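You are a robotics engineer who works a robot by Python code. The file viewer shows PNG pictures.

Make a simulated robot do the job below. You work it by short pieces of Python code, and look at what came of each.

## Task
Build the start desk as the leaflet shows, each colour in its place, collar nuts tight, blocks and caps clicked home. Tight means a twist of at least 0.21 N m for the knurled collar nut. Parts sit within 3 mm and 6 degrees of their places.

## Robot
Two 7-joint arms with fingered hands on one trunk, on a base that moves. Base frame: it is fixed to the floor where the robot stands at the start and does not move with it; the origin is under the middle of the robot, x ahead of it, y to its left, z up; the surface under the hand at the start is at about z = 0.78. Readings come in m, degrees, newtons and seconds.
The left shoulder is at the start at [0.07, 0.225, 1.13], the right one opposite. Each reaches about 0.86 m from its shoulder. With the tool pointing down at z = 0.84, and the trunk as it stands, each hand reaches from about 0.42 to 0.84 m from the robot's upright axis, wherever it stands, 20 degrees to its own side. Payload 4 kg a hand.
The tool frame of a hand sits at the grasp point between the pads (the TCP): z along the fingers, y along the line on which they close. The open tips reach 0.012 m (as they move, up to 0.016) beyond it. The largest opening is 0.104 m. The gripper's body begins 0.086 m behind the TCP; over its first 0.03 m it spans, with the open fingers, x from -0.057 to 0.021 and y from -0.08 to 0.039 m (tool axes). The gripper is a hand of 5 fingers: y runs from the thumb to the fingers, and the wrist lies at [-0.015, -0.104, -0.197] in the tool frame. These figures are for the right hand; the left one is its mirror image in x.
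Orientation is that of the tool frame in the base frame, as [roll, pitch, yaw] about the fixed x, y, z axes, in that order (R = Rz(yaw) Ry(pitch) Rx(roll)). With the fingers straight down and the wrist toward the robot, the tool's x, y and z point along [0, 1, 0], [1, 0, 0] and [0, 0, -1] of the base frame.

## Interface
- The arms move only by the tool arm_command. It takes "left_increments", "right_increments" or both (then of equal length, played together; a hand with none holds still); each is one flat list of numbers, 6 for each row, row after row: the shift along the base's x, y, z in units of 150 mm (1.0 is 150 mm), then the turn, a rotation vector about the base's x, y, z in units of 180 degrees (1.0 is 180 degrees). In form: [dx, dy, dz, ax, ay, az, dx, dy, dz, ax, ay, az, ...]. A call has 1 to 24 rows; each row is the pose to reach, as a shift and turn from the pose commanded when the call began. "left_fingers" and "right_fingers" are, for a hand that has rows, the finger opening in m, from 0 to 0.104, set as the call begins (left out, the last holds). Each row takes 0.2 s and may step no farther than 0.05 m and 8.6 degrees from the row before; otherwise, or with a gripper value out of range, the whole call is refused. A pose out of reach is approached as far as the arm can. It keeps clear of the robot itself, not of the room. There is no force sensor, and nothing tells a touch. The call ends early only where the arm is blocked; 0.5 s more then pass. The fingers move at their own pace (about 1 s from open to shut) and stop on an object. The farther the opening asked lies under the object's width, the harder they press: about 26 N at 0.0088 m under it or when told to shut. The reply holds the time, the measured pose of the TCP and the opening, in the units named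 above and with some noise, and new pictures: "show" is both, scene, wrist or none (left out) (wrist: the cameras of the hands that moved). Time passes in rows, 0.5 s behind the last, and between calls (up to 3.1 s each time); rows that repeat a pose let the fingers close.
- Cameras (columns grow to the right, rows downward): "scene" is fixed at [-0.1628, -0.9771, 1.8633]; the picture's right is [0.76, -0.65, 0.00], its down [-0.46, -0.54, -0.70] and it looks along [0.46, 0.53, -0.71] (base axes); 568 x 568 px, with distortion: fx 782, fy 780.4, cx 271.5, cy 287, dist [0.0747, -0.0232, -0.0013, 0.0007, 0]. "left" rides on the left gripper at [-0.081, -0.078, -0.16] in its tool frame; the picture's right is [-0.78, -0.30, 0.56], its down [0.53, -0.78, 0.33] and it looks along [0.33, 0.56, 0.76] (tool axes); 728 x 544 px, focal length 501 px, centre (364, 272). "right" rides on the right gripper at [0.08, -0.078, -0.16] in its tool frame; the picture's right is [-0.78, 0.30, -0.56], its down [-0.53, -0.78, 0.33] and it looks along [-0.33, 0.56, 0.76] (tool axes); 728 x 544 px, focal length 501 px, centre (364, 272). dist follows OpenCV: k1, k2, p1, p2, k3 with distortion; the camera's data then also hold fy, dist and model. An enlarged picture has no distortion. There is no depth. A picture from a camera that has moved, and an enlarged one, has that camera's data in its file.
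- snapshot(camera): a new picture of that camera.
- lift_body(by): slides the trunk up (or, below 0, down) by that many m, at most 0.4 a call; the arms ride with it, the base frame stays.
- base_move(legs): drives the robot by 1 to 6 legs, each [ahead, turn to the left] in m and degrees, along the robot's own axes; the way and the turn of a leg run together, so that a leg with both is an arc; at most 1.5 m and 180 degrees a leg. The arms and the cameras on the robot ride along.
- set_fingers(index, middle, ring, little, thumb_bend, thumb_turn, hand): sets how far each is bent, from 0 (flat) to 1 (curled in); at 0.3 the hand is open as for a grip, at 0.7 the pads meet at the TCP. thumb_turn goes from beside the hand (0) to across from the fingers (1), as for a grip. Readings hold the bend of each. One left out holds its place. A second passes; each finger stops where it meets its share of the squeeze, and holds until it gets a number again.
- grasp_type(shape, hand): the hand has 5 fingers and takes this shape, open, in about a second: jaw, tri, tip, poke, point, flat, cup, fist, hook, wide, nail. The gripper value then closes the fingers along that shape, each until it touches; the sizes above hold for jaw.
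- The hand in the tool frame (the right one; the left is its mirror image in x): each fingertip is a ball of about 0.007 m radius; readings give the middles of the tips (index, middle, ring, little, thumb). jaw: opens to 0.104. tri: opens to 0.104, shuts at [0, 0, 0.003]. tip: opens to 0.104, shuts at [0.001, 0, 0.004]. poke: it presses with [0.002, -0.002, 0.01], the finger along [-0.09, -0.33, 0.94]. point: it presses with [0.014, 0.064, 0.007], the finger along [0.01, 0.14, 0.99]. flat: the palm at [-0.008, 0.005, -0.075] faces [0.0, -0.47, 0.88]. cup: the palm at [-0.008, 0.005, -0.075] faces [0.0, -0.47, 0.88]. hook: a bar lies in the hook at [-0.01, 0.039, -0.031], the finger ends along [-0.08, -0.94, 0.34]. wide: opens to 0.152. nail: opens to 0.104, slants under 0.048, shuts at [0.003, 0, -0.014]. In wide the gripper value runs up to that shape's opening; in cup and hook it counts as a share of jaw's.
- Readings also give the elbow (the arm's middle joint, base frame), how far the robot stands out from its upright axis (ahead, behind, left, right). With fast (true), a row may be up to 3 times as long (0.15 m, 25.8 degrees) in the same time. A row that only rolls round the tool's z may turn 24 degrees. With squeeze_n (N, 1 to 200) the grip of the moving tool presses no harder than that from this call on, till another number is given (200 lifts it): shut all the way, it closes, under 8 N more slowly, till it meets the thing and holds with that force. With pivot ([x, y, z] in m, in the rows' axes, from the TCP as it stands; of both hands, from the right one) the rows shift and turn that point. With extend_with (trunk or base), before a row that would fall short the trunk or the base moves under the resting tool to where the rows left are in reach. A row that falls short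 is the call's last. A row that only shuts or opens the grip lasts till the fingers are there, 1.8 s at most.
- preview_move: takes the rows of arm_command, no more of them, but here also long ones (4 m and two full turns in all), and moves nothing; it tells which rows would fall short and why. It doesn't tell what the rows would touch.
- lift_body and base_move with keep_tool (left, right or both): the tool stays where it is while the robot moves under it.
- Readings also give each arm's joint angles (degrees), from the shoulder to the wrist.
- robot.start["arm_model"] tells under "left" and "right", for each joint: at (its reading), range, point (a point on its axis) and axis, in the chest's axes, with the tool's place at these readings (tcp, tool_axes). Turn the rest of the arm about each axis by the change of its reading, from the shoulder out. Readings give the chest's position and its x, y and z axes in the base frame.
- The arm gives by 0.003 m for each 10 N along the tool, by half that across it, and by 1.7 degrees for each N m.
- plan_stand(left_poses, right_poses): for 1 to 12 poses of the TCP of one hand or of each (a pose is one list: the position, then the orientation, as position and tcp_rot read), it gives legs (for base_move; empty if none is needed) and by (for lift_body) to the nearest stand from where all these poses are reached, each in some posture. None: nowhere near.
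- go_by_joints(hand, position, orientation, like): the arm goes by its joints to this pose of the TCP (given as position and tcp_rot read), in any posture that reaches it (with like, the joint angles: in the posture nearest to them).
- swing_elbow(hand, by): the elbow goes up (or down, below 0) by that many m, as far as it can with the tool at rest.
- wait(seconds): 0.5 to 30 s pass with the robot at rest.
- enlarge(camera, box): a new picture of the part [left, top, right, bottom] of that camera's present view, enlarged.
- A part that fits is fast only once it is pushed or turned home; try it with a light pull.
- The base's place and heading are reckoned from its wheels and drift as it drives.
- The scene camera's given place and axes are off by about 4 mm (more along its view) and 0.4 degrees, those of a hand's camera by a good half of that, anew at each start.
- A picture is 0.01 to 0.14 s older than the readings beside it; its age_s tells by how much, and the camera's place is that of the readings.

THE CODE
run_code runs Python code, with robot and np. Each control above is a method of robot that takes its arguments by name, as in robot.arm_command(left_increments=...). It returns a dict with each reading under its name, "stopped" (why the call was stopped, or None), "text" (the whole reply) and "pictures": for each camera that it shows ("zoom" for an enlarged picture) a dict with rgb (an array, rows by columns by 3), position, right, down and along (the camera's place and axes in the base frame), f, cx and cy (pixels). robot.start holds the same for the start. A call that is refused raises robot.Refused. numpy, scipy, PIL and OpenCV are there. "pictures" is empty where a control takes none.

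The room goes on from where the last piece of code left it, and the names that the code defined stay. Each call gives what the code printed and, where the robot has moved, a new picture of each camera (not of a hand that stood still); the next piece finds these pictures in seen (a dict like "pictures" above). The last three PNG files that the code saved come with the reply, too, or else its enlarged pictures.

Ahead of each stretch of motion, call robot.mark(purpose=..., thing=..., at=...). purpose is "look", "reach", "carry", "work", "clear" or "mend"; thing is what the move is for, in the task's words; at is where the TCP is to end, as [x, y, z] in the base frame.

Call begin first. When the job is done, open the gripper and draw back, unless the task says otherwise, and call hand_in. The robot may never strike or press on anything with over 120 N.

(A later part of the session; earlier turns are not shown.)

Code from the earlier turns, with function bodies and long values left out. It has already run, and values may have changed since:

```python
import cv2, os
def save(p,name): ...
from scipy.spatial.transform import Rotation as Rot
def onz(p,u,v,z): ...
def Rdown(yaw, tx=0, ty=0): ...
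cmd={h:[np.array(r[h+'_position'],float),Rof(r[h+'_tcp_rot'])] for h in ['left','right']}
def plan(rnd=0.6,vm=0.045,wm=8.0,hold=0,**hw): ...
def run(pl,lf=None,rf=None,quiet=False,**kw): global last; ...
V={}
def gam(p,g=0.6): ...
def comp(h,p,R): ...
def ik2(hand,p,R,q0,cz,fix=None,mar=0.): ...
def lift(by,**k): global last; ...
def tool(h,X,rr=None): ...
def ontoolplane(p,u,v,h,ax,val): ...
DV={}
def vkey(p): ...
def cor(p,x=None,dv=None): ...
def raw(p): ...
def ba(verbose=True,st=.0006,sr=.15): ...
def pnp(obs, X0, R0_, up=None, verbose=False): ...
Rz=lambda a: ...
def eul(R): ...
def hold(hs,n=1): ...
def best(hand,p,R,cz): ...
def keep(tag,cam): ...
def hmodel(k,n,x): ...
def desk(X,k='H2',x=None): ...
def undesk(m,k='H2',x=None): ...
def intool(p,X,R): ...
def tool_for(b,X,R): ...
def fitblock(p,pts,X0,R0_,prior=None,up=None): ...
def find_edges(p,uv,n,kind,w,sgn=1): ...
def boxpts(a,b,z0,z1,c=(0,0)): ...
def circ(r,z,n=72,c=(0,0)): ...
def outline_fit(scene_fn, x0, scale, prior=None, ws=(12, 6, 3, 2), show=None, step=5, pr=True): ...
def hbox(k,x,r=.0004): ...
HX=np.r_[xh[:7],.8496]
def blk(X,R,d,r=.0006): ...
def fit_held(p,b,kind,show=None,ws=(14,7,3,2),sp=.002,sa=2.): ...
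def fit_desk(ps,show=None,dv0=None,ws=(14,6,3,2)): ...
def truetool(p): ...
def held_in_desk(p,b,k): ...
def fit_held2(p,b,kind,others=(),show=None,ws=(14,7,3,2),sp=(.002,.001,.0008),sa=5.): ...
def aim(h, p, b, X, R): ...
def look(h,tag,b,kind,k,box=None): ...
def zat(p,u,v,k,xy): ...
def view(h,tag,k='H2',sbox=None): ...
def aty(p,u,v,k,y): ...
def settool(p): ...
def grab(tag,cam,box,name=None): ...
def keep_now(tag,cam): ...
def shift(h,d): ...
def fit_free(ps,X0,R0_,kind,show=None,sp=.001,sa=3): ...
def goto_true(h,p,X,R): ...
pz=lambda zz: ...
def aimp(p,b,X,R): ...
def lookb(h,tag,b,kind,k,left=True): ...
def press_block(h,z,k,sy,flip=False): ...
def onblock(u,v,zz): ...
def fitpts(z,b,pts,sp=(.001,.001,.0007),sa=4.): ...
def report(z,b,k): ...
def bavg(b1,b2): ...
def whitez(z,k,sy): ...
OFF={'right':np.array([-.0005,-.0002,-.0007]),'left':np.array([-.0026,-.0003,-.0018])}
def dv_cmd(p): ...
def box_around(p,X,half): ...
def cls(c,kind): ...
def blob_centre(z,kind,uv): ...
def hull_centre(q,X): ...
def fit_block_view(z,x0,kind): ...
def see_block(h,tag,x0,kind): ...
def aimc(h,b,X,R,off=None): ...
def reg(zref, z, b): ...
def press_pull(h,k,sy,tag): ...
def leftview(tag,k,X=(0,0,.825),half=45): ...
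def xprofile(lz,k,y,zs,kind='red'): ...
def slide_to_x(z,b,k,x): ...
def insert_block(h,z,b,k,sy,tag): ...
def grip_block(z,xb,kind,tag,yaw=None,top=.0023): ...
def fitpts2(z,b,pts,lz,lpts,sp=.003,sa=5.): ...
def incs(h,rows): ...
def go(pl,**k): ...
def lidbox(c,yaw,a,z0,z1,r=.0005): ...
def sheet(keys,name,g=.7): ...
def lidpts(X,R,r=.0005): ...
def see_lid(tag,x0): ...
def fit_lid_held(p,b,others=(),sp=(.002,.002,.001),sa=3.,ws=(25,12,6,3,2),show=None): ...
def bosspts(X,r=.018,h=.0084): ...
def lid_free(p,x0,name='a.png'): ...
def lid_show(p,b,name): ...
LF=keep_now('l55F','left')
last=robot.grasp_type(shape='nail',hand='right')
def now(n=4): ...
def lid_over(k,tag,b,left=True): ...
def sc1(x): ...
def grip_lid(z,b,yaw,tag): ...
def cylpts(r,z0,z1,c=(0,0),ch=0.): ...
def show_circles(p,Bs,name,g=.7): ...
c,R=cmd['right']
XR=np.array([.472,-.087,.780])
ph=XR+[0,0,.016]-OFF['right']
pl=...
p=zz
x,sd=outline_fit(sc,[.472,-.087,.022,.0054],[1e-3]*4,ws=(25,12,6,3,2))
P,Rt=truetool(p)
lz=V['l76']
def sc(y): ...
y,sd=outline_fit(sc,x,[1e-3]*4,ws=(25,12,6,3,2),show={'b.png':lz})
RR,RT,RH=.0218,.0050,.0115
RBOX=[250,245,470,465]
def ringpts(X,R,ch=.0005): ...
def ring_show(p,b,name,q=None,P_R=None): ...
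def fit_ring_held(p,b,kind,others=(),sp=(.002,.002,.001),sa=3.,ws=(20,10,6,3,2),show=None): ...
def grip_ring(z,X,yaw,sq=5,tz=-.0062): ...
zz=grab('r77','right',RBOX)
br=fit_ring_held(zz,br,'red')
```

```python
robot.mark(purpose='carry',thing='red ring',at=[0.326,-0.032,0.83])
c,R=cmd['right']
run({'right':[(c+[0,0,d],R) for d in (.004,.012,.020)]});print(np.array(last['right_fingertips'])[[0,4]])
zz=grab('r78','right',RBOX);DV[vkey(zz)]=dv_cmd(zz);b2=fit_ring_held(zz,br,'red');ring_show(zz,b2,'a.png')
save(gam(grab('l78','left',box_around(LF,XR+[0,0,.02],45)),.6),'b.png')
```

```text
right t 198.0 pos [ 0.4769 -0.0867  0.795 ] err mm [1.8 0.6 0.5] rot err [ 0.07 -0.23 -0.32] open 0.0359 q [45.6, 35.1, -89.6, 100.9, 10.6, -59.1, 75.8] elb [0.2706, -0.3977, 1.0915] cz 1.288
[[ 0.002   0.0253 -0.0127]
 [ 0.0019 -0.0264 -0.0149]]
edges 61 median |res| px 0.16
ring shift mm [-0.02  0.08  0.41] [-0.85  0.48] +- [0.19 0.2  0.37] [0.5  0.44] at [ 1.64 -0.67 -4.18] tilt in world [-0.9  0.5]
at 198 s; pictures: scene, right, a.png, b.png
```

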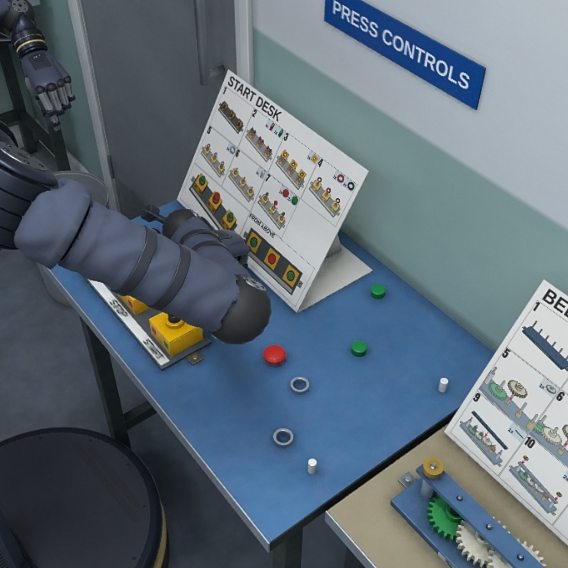

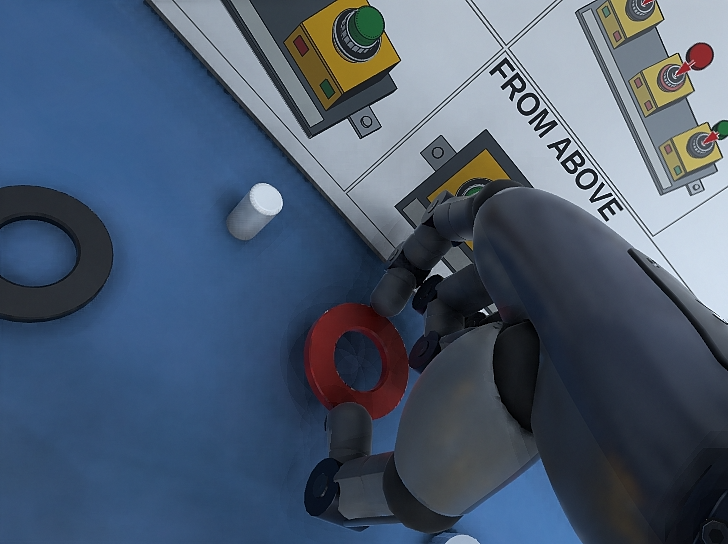

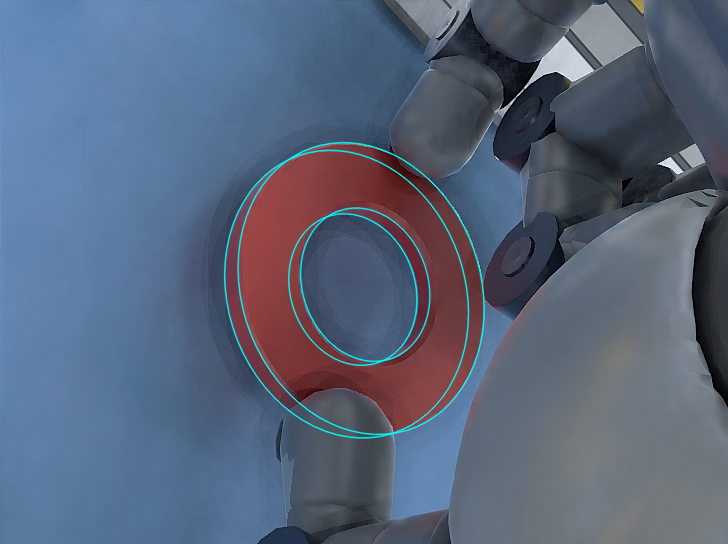

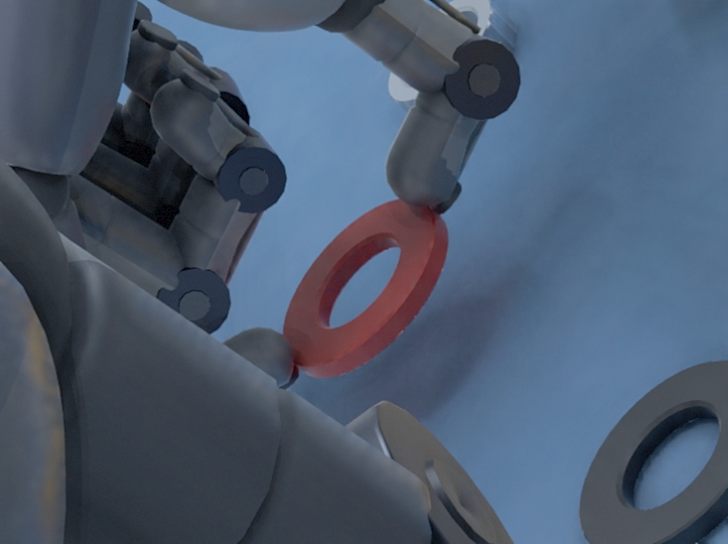

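```python
br=b2
def hbox2(k,r=.0004): return np.array([undesk(m,k) for m in boxpts(HX[4]-r,HX[4]-r,HX[6],HX[5]+.004-r)])
def postpts(k,z0=.836):
    return np.array([undesk(m,k) for m in np.vstack([circ(.011,z0,48),circ(.011,HX[7]-.0013,48),circ(.0097,HX[7],48)])])
def fit_view(ps,d0,name=None,ws=(10,5,3,2),posts=()):
    sg=np.array([.002]*3+[.004]*3);B={j:hbox2(j) for j in ['H1','H2','H3']};PP={j:postpts(j) for j in posts}
    def sc(x):return [(p,cor(p,None,d0+x),B[j],.0004,'yellow',1) for p in ps for j in B]+[(p,cor(p,None,d0+x),PP[j],0,'yellow',-1) for p in ps for j in PP]
    x,sd=outline_fit(sc,np.zeros(6),sg,prior=lambda x:x/sg*.6,ws=ws,show={name:ps[0]} if name else None)
    for p in ps:DV[vkey(p)]=d0+x
    print('view mm',(x[:3]*1000).round(2),np.degrees(x[3:]).round(2),'+-',(sd[:3]*1000).round(2));return x
DVL2=np.r_[-.00124,-.00136,-.00147,np.radians([-.17,.11,-.1])]
def lview(tag,k,zc=.845,half=45):
    lz=grab(tag,'left',box_around(LF,undesk([0,0,zc],k),half));lw=grab(tag+'w','left',[320,50,500,240])
    # the left arm stands still: give both pictures the same fixed camera
    for p in (lz,lw):
        for f in ('position',):pass
    fit_view([lz,lw],DVL2);return lz
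def Rz_free(b,Rt):
    # orientation of a round part: level, nearest to what it is now
    R=Rt@b[1];a=np.cross(R[:,2],[0,0,1]);return Rot.from_rotvec(a).as_matrix()@R
pa,Ra=aimc('right',br,undesk([0,0,.857],'H2'),Rz_free(br,Rdown(25)),off=np.array([-.0005,-.0005,-.001]));print(pa,eul(Ra))
c,R=cmd['right']
pl=plan(right=[(c+[-.005,.002,.04],R),(np.array([.42,-.067,.868]),Rdown(18)),(pa+[.02,-.008,.014],Ra),(pa+[0,0,.008],Ra,.02),(pa,Ra,.012)],rnd=.6,vm=.035)
for r in pl['right']:print(r[0].round(3),end=' ')
go(pl)
def ring_over(k,tag,b,kind):
    z=grab(tag,'right',[170,230,560,520]);DV[vkey(z)]=dv_cmd(z)
    z2=grab(tag+'z','right',RBOX);DV[vkey(z2)]=dv_cmd(z2)
    b=fit_ring_held(z2,b,kind,ws=(8,4,2),sp=(.001,.001,.0007),sa=1.5)
    x=fit_view([z],dv_cmd(z),'c.png');DV[vkey(z2)]=dv_cmd(z2)+x
    X,e=held_in_desk(z,b,k);print('right cam: ring in desk',(X*1000).round(2),e)
    P,Rt=truetool(z2);XL=P+Rt@b[0];RL=Rt@b[1]
    Bs=[B@RL.T+XL for B in (circ(RR,RT-.0005),circ(RR,.0005),circ(RH,RT-.0008),circ(RH,.0008))]+[np.array([undesk(m,k) for m in circ(r,zz_)]) for r,zz_ in ((.007,HX[7]),(.011,HX[7]-.0013),(.018,.8347))]
    show_circles(z2,Bs,'a.png');show_circles(lview('l'+tag,k),Bs,'b.png')
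    return z,b
zz,br=ring_over('H2','r79',br,'red')
```

```text
[ 0.3278 -0.0322  0.8538] [179.2  -0.7 115. ]
[ 0.473 -0.086  0.809] [ 0.463 -0.083  0.833] [ 0.443 -0.075  0.852] [ 0.417 -0.066  0.864] [ 0.388 -0.055  0.868] [ 0.36  -0.045  0.867] [ 0.339 -0.037  0.864] [ 0.33  -0.033  0.858] [ 0.328 -0.032  0.854] right t 200.2 pos [ 0.3275 -0.0315  0.8537] err mm [-0.3  0.7 -0.1] rot err [-0.01 -0.02  0.09] open 0.0359 q [42.0, 35.8, -97.2, 127.3, 1.3, -75.4, 76.1] elb [0.2556, -0.4022, 1.0803] cz 1.2886
edges 63 median |res| px 0.18
ring shift mm [-0.08  0.06  0.22] [-0.95 -0.38] +- [0.17 0.18 0.33] [0.45 0.41] at [ 1.55 -0.61 -3.96] tilt in world [-1.  -0.3]
edges 170 median |res| px 0.24
view mm [-0.55 -0.41  1.25] [-0.02  0.04 -0.2 ] +- [0.23 0.1  0.22]
right cam: ring in desk [ -0.43  -0.16 858.33] [-1.  -0.3 16.6]
edges 362 median |res| px 0.31
view mm [-0.53 -0.79  0.21] [ 0.12 -0.13  0.02] +- [0.29 0.32 0.47]
at 200 s; pictures: scene, right, c.png, a.png, b.png
```

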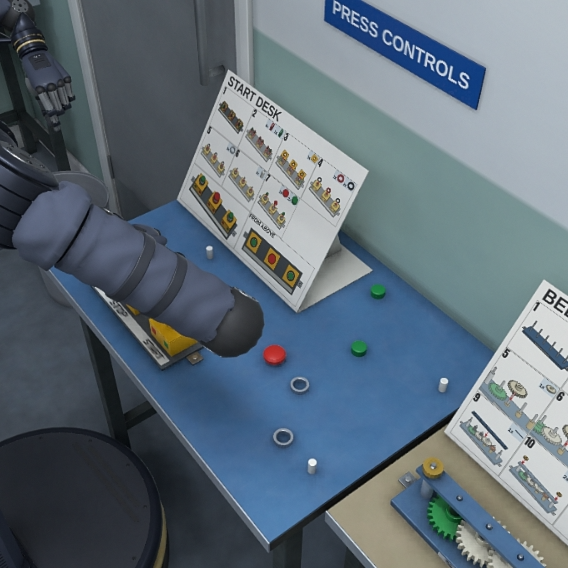

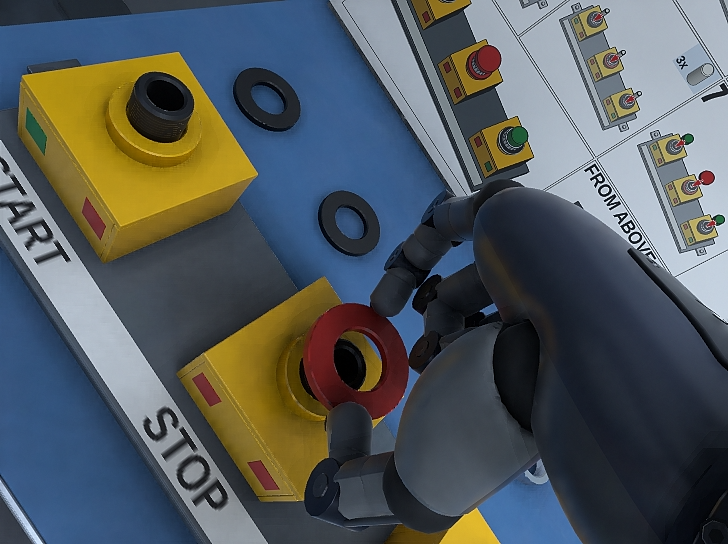

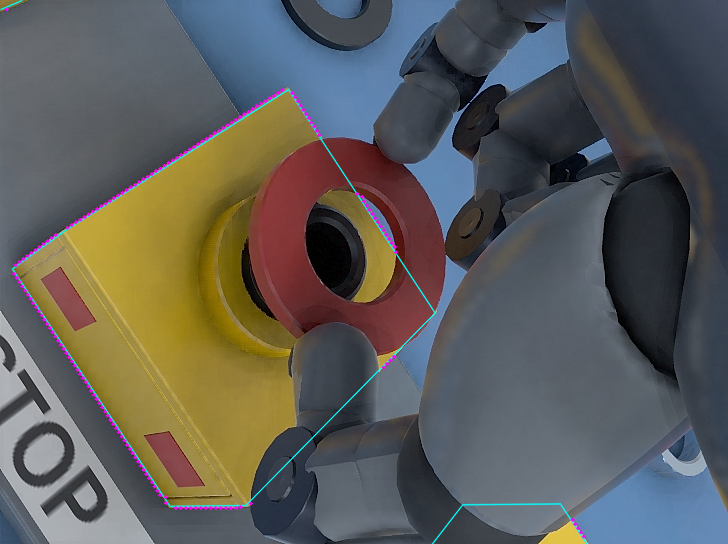

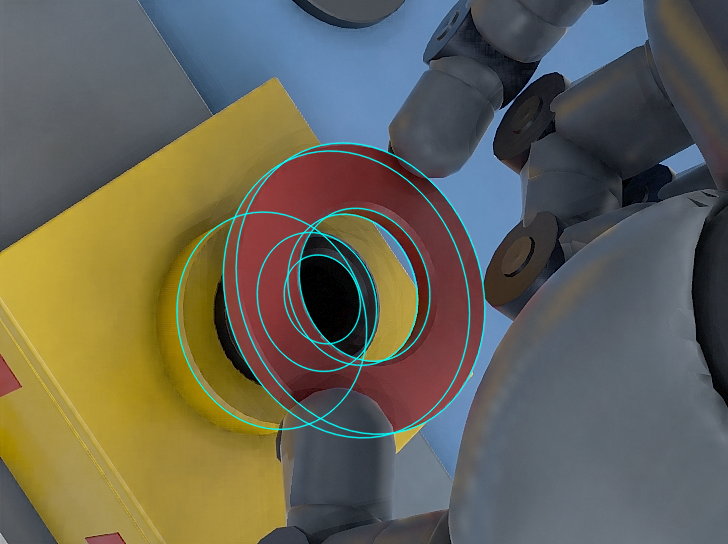

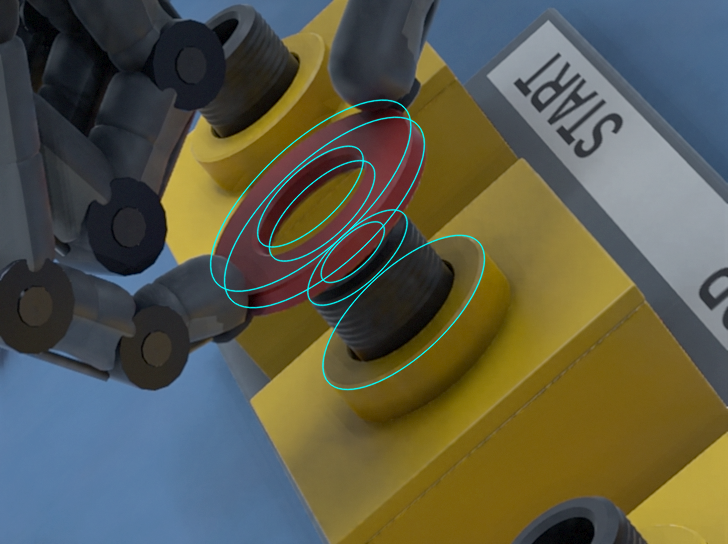

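```python
dd=DV[vkey(zz)]-dv_cmd(zz)
for t_,bx in (('r79ring1',[205,55,325,145]),('r79ring2',[290,178,410,268])):
    p=grab(t_,'right',bx);DV[vkey(p)]=dv_cmd(p)+dd
P,Rt=truetool(zz)
pa,Ra=aimp(zz,br,undesk([-.0006,.0003,.8358],'H2'),Rz_free(br,Rt))
go(plan(right=[(pa+[0,0,.019],Ra,.004),(pa+[0,0,.010],Ra,.004),(pa,Ra,.006)],rnd=.3));print(np.array(last['right_fingertips'])[[0,4]])
save(gam(grab('l80','left',box_around(LF,undesk([0,0,.84],'H2'),45)),.6),'a.png');save(gam(grab('r80','right',RBOX),.6),'b.png')
```

```text
right t 201.6 pos [ 0.3284 -0.0311  0.8326] err mm [0.8 0.6 1.3] rot err [-0.   -0.08  0.19] open 0.0359 q [40.0, 36.0, -97.5, 123.7, -1.0, -71.0, 76.9] elb [0.2472, -0.4012, 1.0762] cz 1.2887
[[ 0.002   0.0253 -0.0127]
 [ 0.0019 -0.0264 -0.0149]]
at 202 s; pictures: scene, right, a.png, b.png
```

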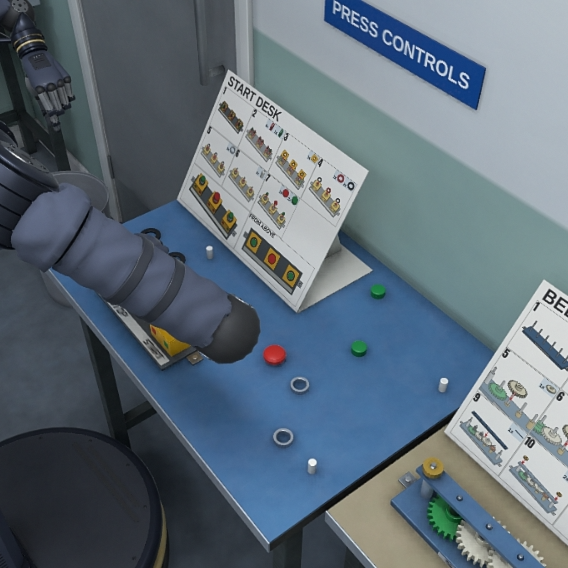

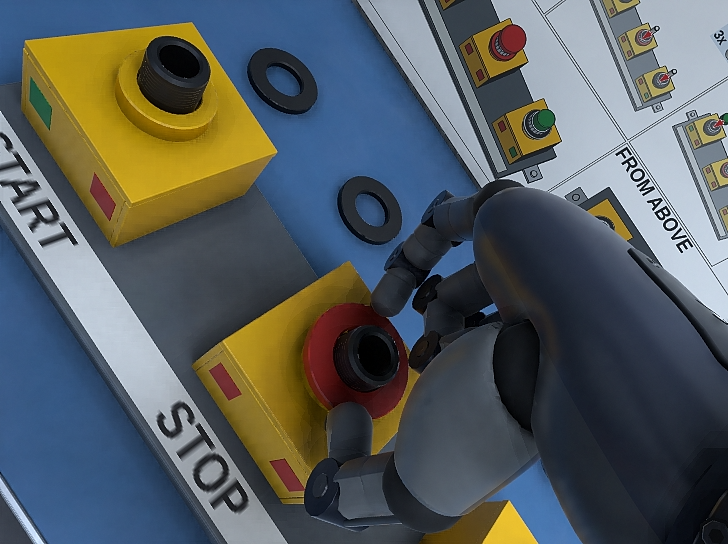

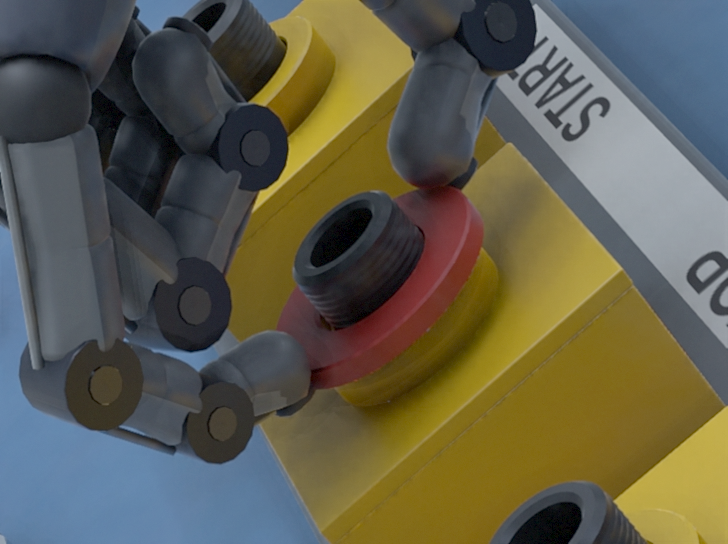

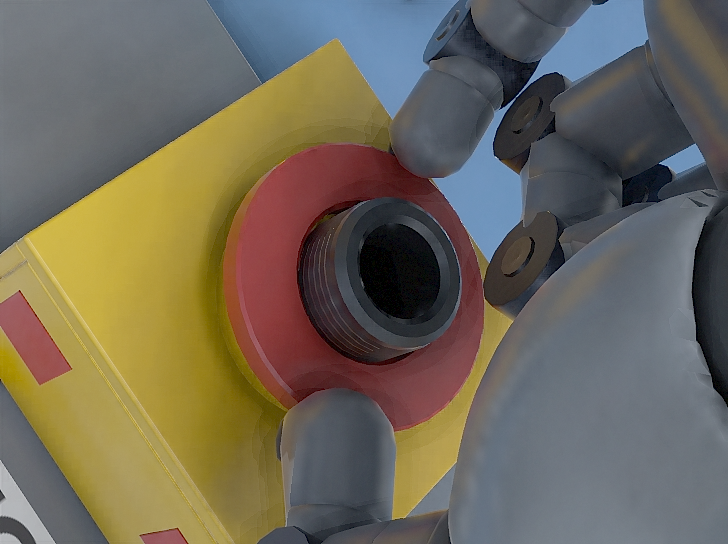

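```python
def ring_free(p,X0,kind=None,name=None,zs=.0006):
    def sc(x):return [(p,cor(p),ringpts(x,np.eye(3)),0,kind,1)]
    X0=np.array(X0,float)
    x,sd=outline_fit(sc,X0,[1e-3]*3,prior=lambda x:[(x[2]-X0[2])/zs*.6],ws=(25,12,6,3,2));print('ring',x,(sd*1000).round(2))
    if name:show_circles(p,[B+x for B in (circ(RR,RT-.0005),circ(RR,.0005),circ(RH,RT-.0008),circ(RH,.0008))],name)
    return x
def hole_guess(p):
    g=cv2.GaussianBlur(p['rgb'],(0,0),2).astype(float);m=((g[...,2]-g[...,0])<.45*np.median(g[...,2]-g[...,0])).astype(np.uint8)
    n,l,st,ce=cv2.connectedComponentsWithStats(m);i=1+np.argmin([np.linalg.norm(ce[j]-[364,272])+(1e4 if st[j,4]<5000 else 0) for j in range(1,n)])
    X=onz(cor(p),*ce[i],.7845);X[2]=.780;return X
R1=ring_free(V['r79ring1'],hole_guess(V['r79ring1']),name='a.png');R2=ring_free(V['r79ring2'],hole_guess(V['r79ring2']),name='b.png')
```

```text
edges 137 median |res| px 0.69
ring [0.4393 0.1075 0.7808] [0.23 0.11 0.24]
edges 131 median |res| px 0.56
ring [0.4347 0.0159 0.7804] [0.24 0.03 0.24]
at 202 s; pictures: a.png, b.png
```

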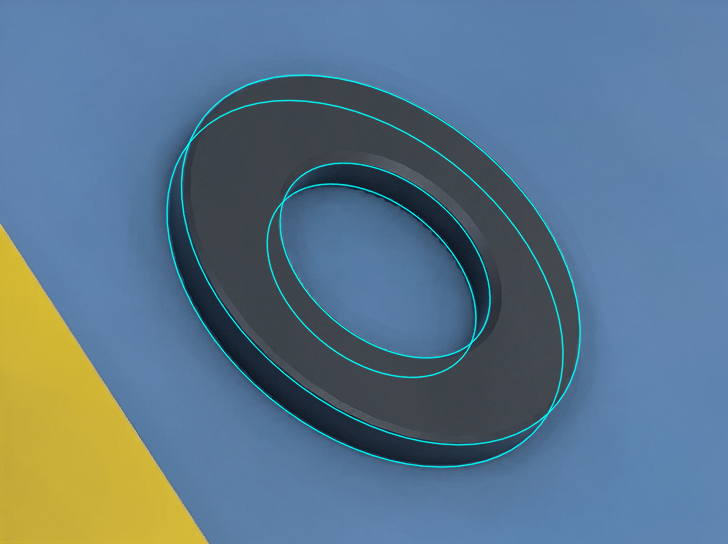

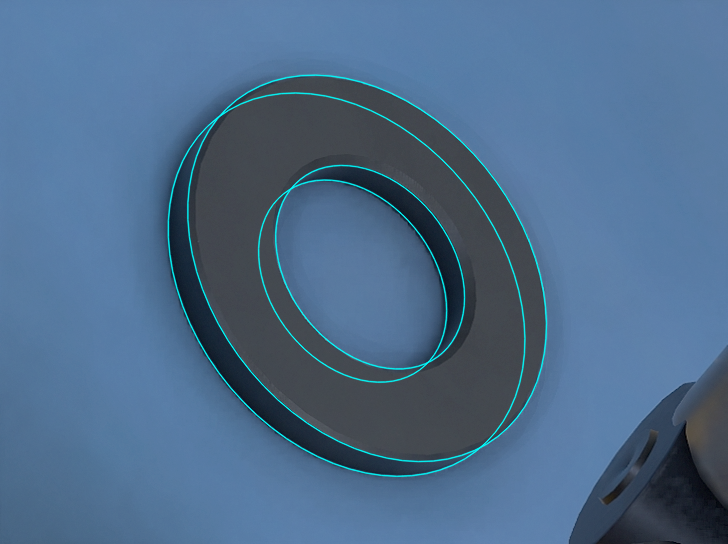

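```python
robot.mark(purpose='clear',thing='red ring',at=[0.327,-0.032,0.86])
c,R=cmd['right']
Rt=Rdown(45);ph=np.r_[R1[:2],.796]-OFF['right']
pl=plan(right=[(c+[0,0,.010],R,.012),(c+[0,0,.030],R,.03),(np.array([.375,.02,.868]),Rdown(34)),(np.array([.432,.098,.858]),Rt),(ph+[0,0,.025],Rt,.03),(ph,Rt,.02)],rnd=.5)
pl['right']=[(c+[0,0,.000],R)]+pl['right']
for r in pl['right']:print(r[0].round(3),end=' ')
robot.mark(purpose='reach',thing='black ring',at=[0.439,0.1075,0.774])
go(pl,rf=.047);print(np.array(last['right_fingertips'])[[0,4]])
zz=grab('r81','right',[220,260,430,470]);DV[vkey(zz)]=dv_cmd(zz);X=ring_free(zz,np.r_[R1[:2],.780],name='a.png')
P,Rt=truetool(zz);print(Rt.T@(X-P)*1000)
save(gam(grab('l81','left',box_around(LF,undesk([0,0,.84],'H2'),45)),.6),'b.png')
```

```text
[ 0.328 -0.032  0.831] [ 0.328 -0.032  0.839] [ 0.333 -0.026  0.856] [ 0.356 -0.001  0.865] [0.384 0.032 0.866] [0.41  0.067 0.862] [0.43  0.095 0.851] [0.438 0.105 0.828] [0.44  0.108 0.807] [0.44  0.108 0.797] right t 204.7 pos [0.4395 0.108  0.7958] err mm [-0.3  0.3 -0.9] rot err [-0.35  0.07 -0.2 ] open 0.0477 q [51.5, 11.1, -97.0, 86.9, 22.3, -49.2, 52.5] elb [0.3219, -0.2704, 1.0811] cz 1.2888
[[ 0.0011  0.031  -0.0136]
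 [ 0.0015 -0.0313 -0.0144]]
edges 71 median |res| px 0.3
ring [0.4422 0.1104 0.7801] [0.17 0.05 0.27]
[ 0.0405  4.0931 15.8855]
at 205 s; pictures: scene, right, a.png, b.png
```

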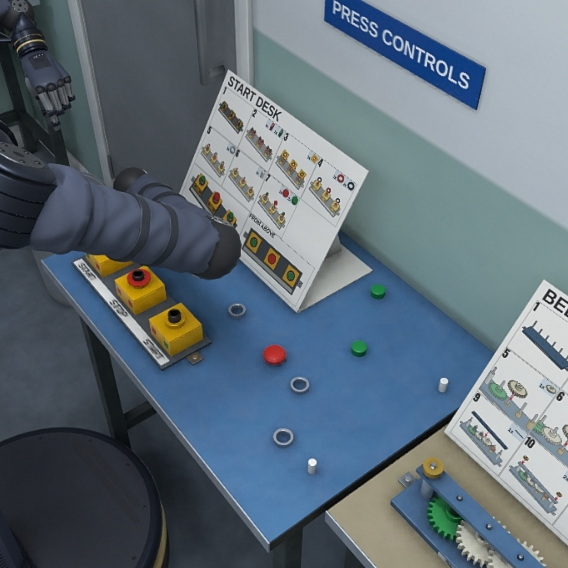

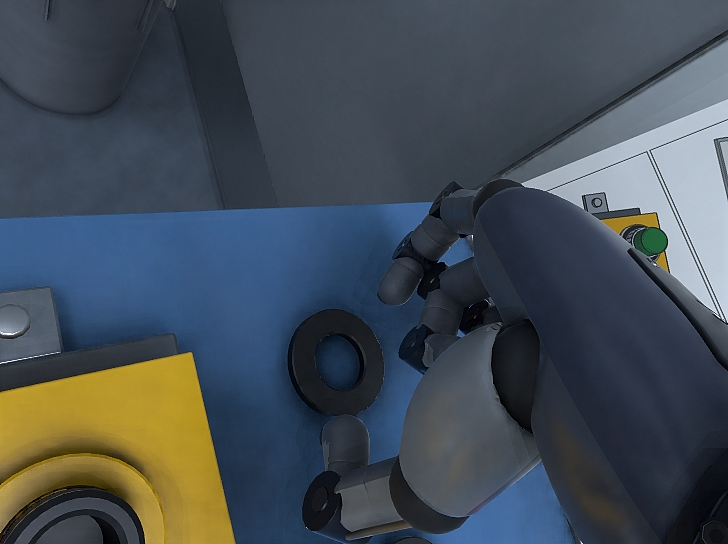

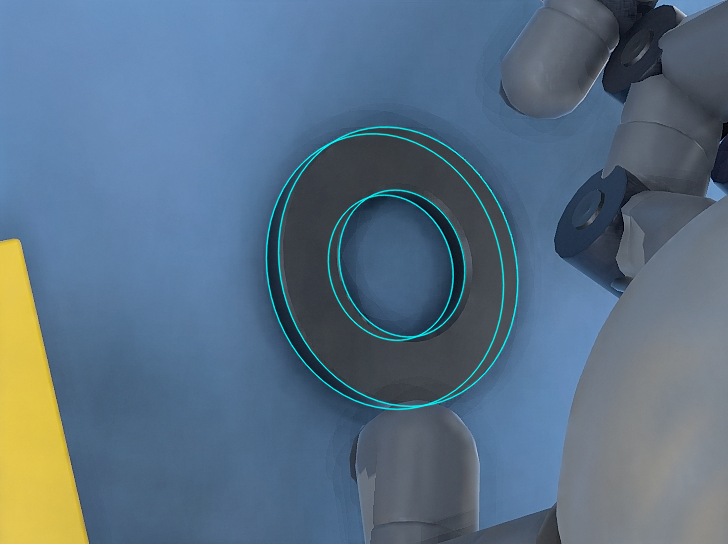

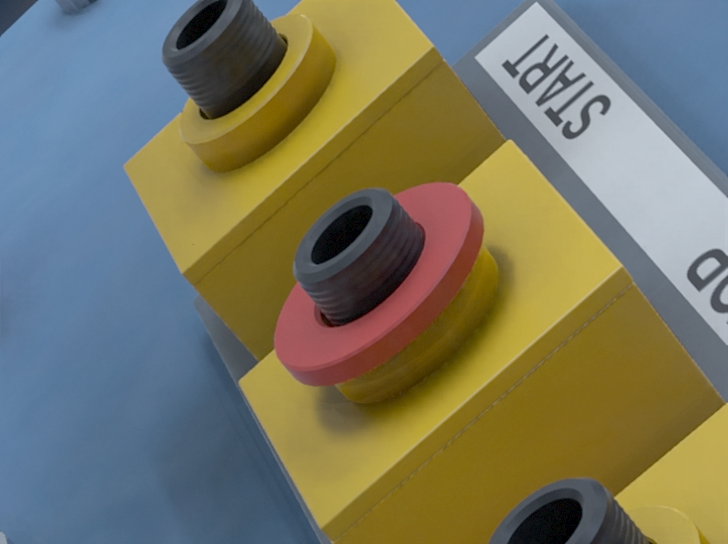

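```python
br=grip_ring(zz,X,45,tz=-.0068)
robot.mark(purpose='carry',thing='black ring',at=[0.334,0.093,0.83])
c,R=cmd['right']
run({'right':[(c+[0,0,d],R) for d in (.004,.012,.020)]});print(np.array(last['right_fingertips'])[[0,4]])
zz=grab('r82','right',RBOX);DV[vkey(zz)]=dv_cmd(zz);br=fit_ring_held(zz,(np.array([.0016,-.0006,-.0045]),br[1]),None,ws=(12,6,3,2));ring_show(zz,br,'a.png')
```

```text
right t 206.0 pos [0.4433 0.1099 0.7739] err mm [-0.4  0.  -0.1] rot err [-0.4   0.04 -0.21] open 0.0478 q [49.7, 9.6, -97.2, 81.9, 21.4, -45.9, 51.7] elb [0.3163, -0.2597, 1.0763] cz 1.2889
[[ 0.0011  0.031  -0.0136]
 [ 0.0015 -0.0313 -0.0144]]
right t 207.1 pos [0.4446 0.1105 0.7743] err mm [0.9 0.6 0.3] rot err [-0.4  -0.1  -0.31] open 0.0375 q [49.7, 9.6, -97.2, 81.8, 21.4, -45.9, 51.7] elb [0.3163, -0.2597, 1.0763] cz 1.2889
[[ 0.0021  0.0258 -0.014 ]
 [ 0.0015 -0.0263 -0.0155]]
right t 208.1 pos [0.444  0.1111 0.7939] err mm [ 0.3  1.2 -0.1] rot err [-0.4  -0.1  -0.31] open 0.0368 q [52.0, 10.5, -97.5, 85.4, 22.8, -48.3, 52.6] elb [0.3287, -0.2662, 1.0842] cz 1.2886
[[ 0.0013  0.026  -0.0144]
 [ 0.0015 -0.0263 -0.0155]]
edges 63 median |res| px 0.27
ring shift mm [ 0.73  0.6  -0.12] [-0.6   0.13] +- [0.2  0.21 0.39] [0.52 0.41] at [ 2.33 -0.   -4.62] tilt in world [-0.7  0.1]
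at 208 s; pictures: scene, right, a.png
```

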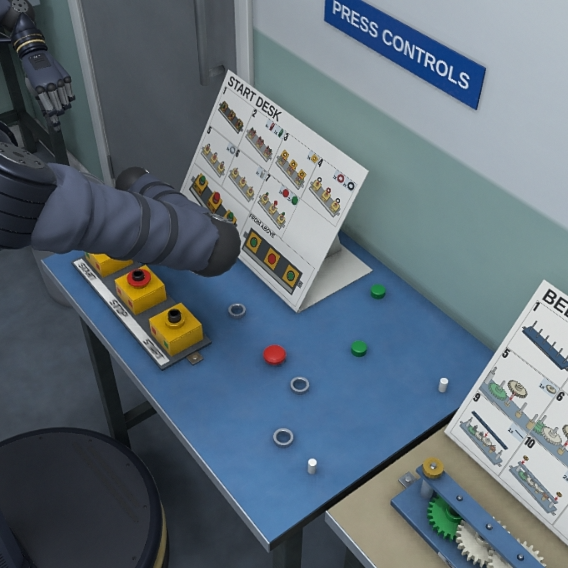

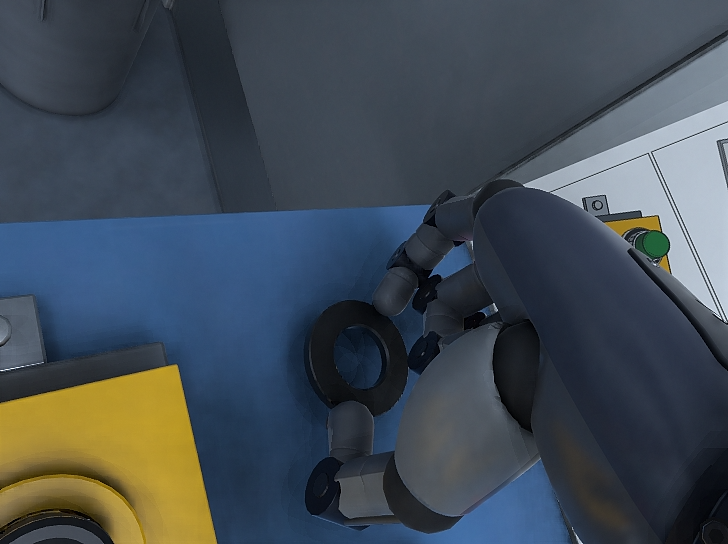

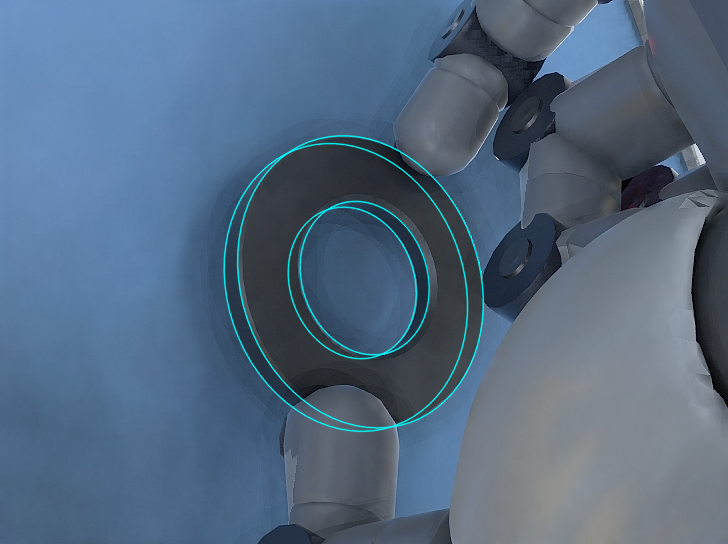

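```python
pa,Ra=aimc('right',br,undesk([0,0,.857],'H1'),Rz_free(br,Rdown(45)),off=np.array([-.001,-.0018,-.0012]));print(pa,eul(Ra))
c,R=cmd['right']
pl=plan(right=[(c+[0,0,.045],R),(np.array([.41,.105,.868]),Ra),(pa+[.02,.003,.014],Ra),(pa+[0,0,.008],Ra,.02),(pa,Ra,.012)],rnd=.6,vm=.035)
for r in pl['right']:print(r[0].round(3),end=' ')
go(pl)
zz,br=ring_over('H1','r83',br,None)
```

```text
[0.3369 0.0933 0.8536] [179.5  -0.3 135. ]
[0.443 0.11  0.808] [0.439 0.109 0.833] [0.422 0.107 0.854] [0.397 0.103 0.866] [0.369 0.098 0.867] [0.348 0.095 0.864] [0.339 0.094 0.858] [0.337 0.093 0.854] right t 209.9 pos [0.338  0.0934 0.8534] err mm [ 1.1  0.1 -0.2] rot err [-0.11  0.06 -0.2 ] open 0.0368 q [49.5, 16.6, -99.1, 112.2, 13.7, -67.2, 62.7] elb [0.3111, -0.3009, 1.0749] cz 1.2893
edges 66 median |res| px 0.19
ring shift mm [ 0.06 -0.05  0.01] [-0.22 -0.53] +- [0.17 0.18 0.32] [0.49 0.39] at [ 2.39 -0.06 -4.61] tilt in world [-0.3 -0.5]
edges 180 median |res| px 0.14
view mm [ 0.56 -1.44 -0.36] [ 0.04  0.   -0.12] +- [0.23 0.12 0.17]
right cam: ring in desk [  0.98   0.24 857.13] [-0.2 -0.5  3.5]
edges 281 median |res| px 0.23
view mm [-0.81 -0.17 -0.22] [-0.01 -0.08  0.1 ] +- [0.26 0.44 0.86]
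at 210 s; pictures: scene, right, c.png, a.png, b.png
```

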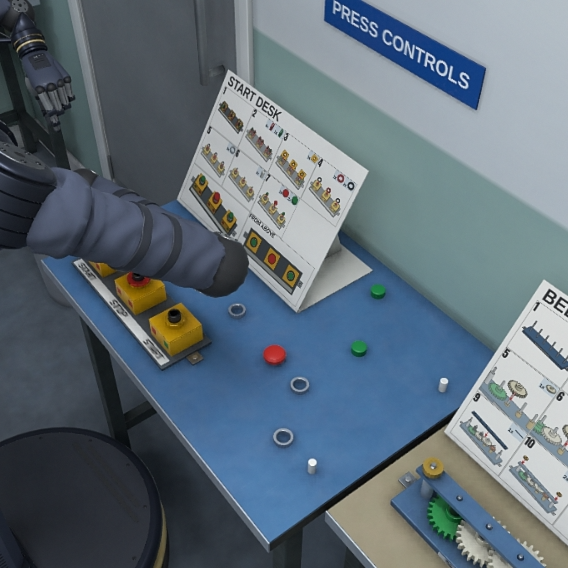

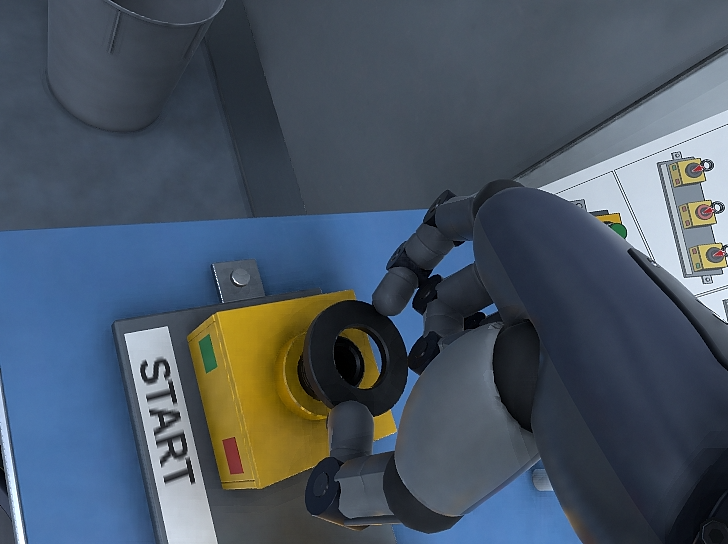

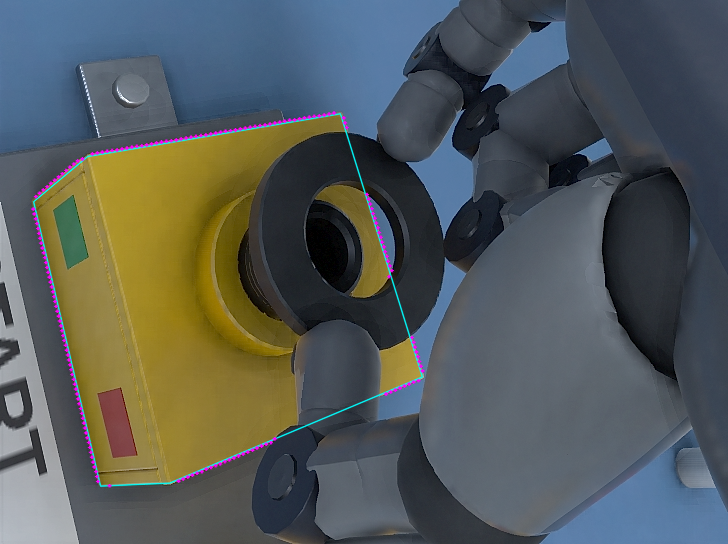

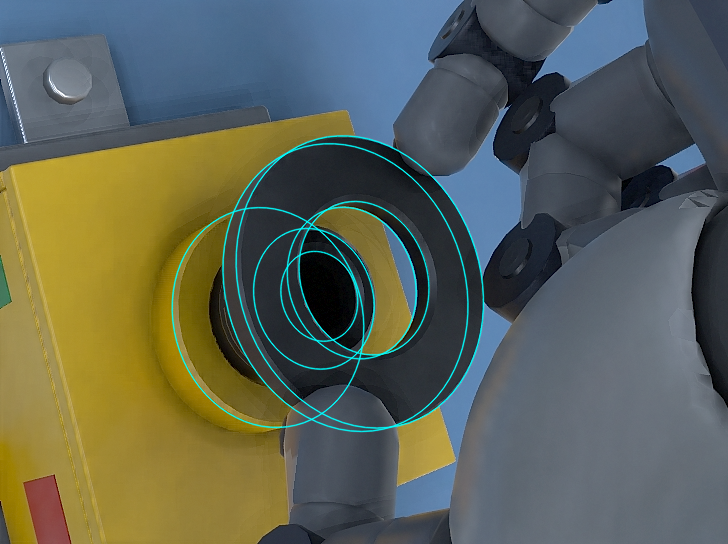

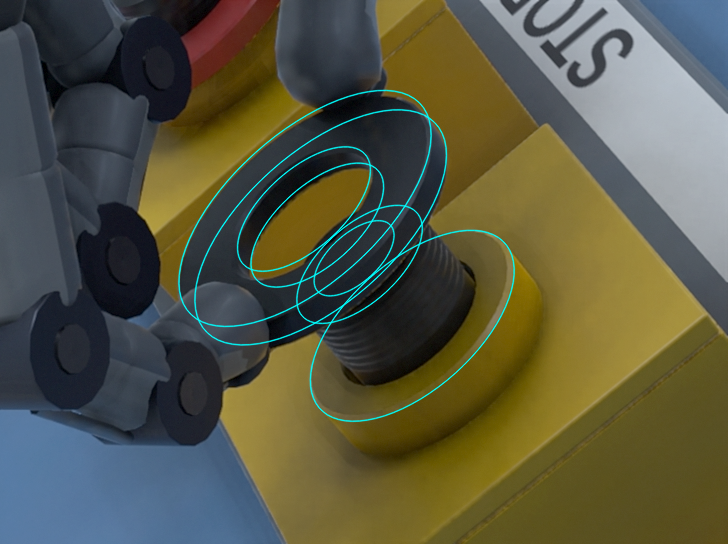

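```python
P,Rt=truetool(zz)
pa,Ra=aimp(zz,br,undesk([-.0005,0,.8358],'H1'),Rz_free(br,Rt));RR=.02192
go(plan(right=[(pa+[0,0,.019],Ra,.004),(pa+[0,0,.010],Ra,.004),(pa,Ra,.006)],rnd=.3));print(np.array(last['right_fingertips'])[[0,4]])
save(gam(grab('l84','left',box_around(LF,undesk([0,0,.84],'H1'),45)),.6),'a.png');save(gam(grab('r84','right',RBOX),.6),'b.png')
```

```text
right t 211.4 pos [0.336  0.0932 0.8317] err mm [ 0.7  0.  -0.5] rot err [ 0.03  0.05 -0.2 ] open 0.0368 q [47.5, 16.6, -99.8, 109.3, 11.8, -64.2, 62.8] elb [0.3071, -0.301, 1.0707] cz 1.2893
[[ 0.0013  0.026  -0.0144]
 [ 0.0015 -0.0263 -0.0155]]
at 211 s; pictures: scene, right, a.png, b.png
```

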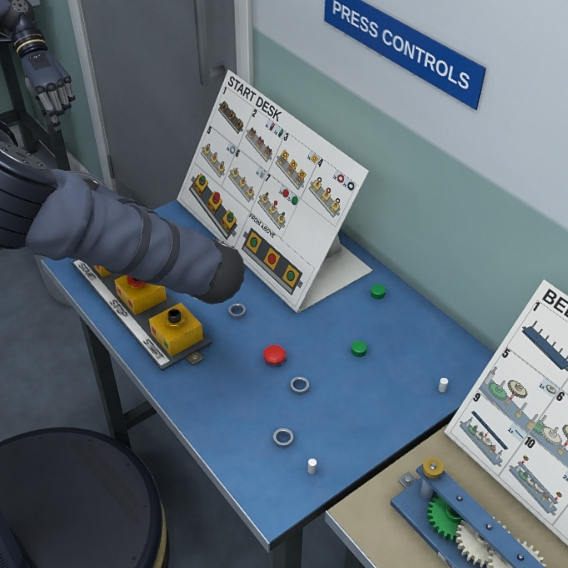

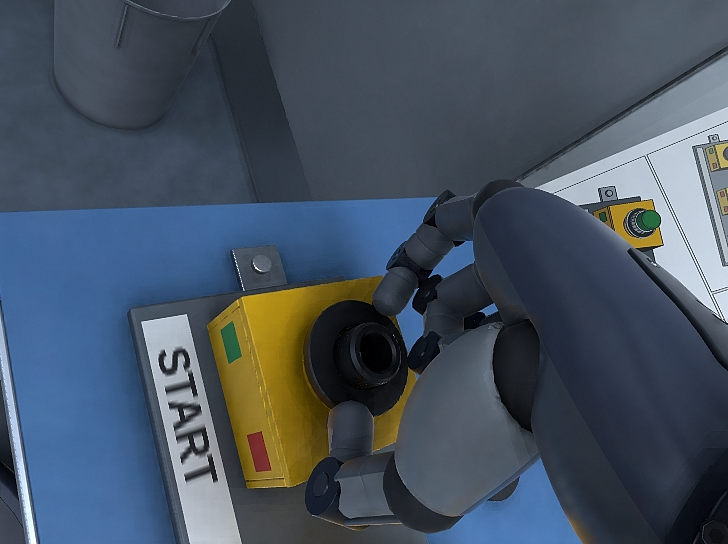

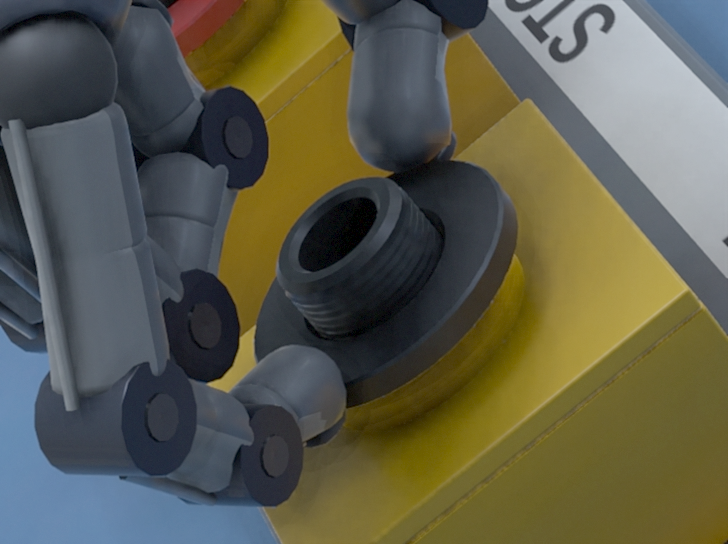

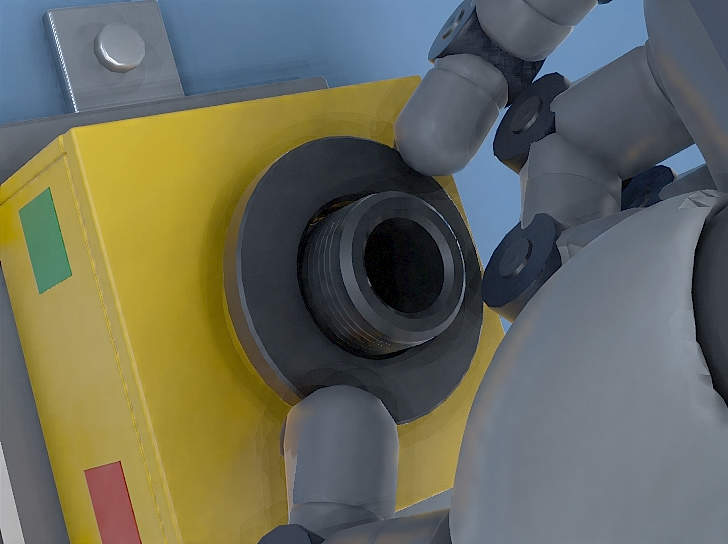

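```python
robot.mark(purpose='clear',thing='black ring',at=[0.335,0.093,0.86])
c,R=cmd['right']
Rt=Rdown(10);ph=np.r_[R2[:2]+[.002,.001],.796]-OFF['right']
pl=plan(right=[(c+[0,0,.010],R,.012),(c+[0,0,.030],R,.03),(np.array([.385,.056,.868]),Rdown(28)),(np.array([.432,.022,.858]),Rdown(12)),(ph+[0,0,.025],Rt,.03),(ph,Rt,.02)],rnd=.5)
pl['right']=[(c+[0,0,.000],R)]+pl['right']
for r in pl['right']:print(r[0].round(3),end=' ')
robot.mark(purpose='reach',thing='black ring',at=[0.437,0.017,0.774])
go(pl,rf=.047);print(np.array(last['right_fingertips'])[[0,4]])
zz=grab('r85','right',[220,260,430,470]);DV[vkey(zz)]=dv_cmd(zz);X=ring_free(zz,np.r_[R2[:2]+[.002,.001],.780],name='a.png')
P,Rt=truetool(zz);print(Rt.T@(X-P)*1000)
save(gam(grab('l85','left',box_around(LF,undesk([0,0,.84],'H1'),45)),.6),'b.png')
```

```text
[0.335 0.093 0.832] [0.335 0.093 0.839] [0.338 0.091 0.855] [0.353 0.08  0.864] [0.374 0.064 0.866] [0.395 0.049 0.865] [0.416 0.033 0.861] [0.431 0.022 0.848] [0.436 0.018 0.825] [0.437 0.017 0.806] [0.437 0.017 0.797] right t 214.7 pos [0.4358 0.017  0.7963] err mm [-1.4 -0.1 -0.4] rot err [-0.33  0.14  0.1 ] open 0.0464 q [42.8, 19.4, -90.9, 98.2, 6.1, -73.0, 81.4] elb [0.2844, -0.3176, 1.0578] cz 1.2898
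[[ 0.001   0.0294 -0.0138]
 [ 0.0007 -0.0312 -0.0147]]
edges 66 median |res| px 0.47
ring [0.437  0.0177 0.7789] [0.17 0.11 0.32]
[ 0.7904  0.5085 17.0706]
at 215 s; pictures: scene, right, a.png, b.png
```

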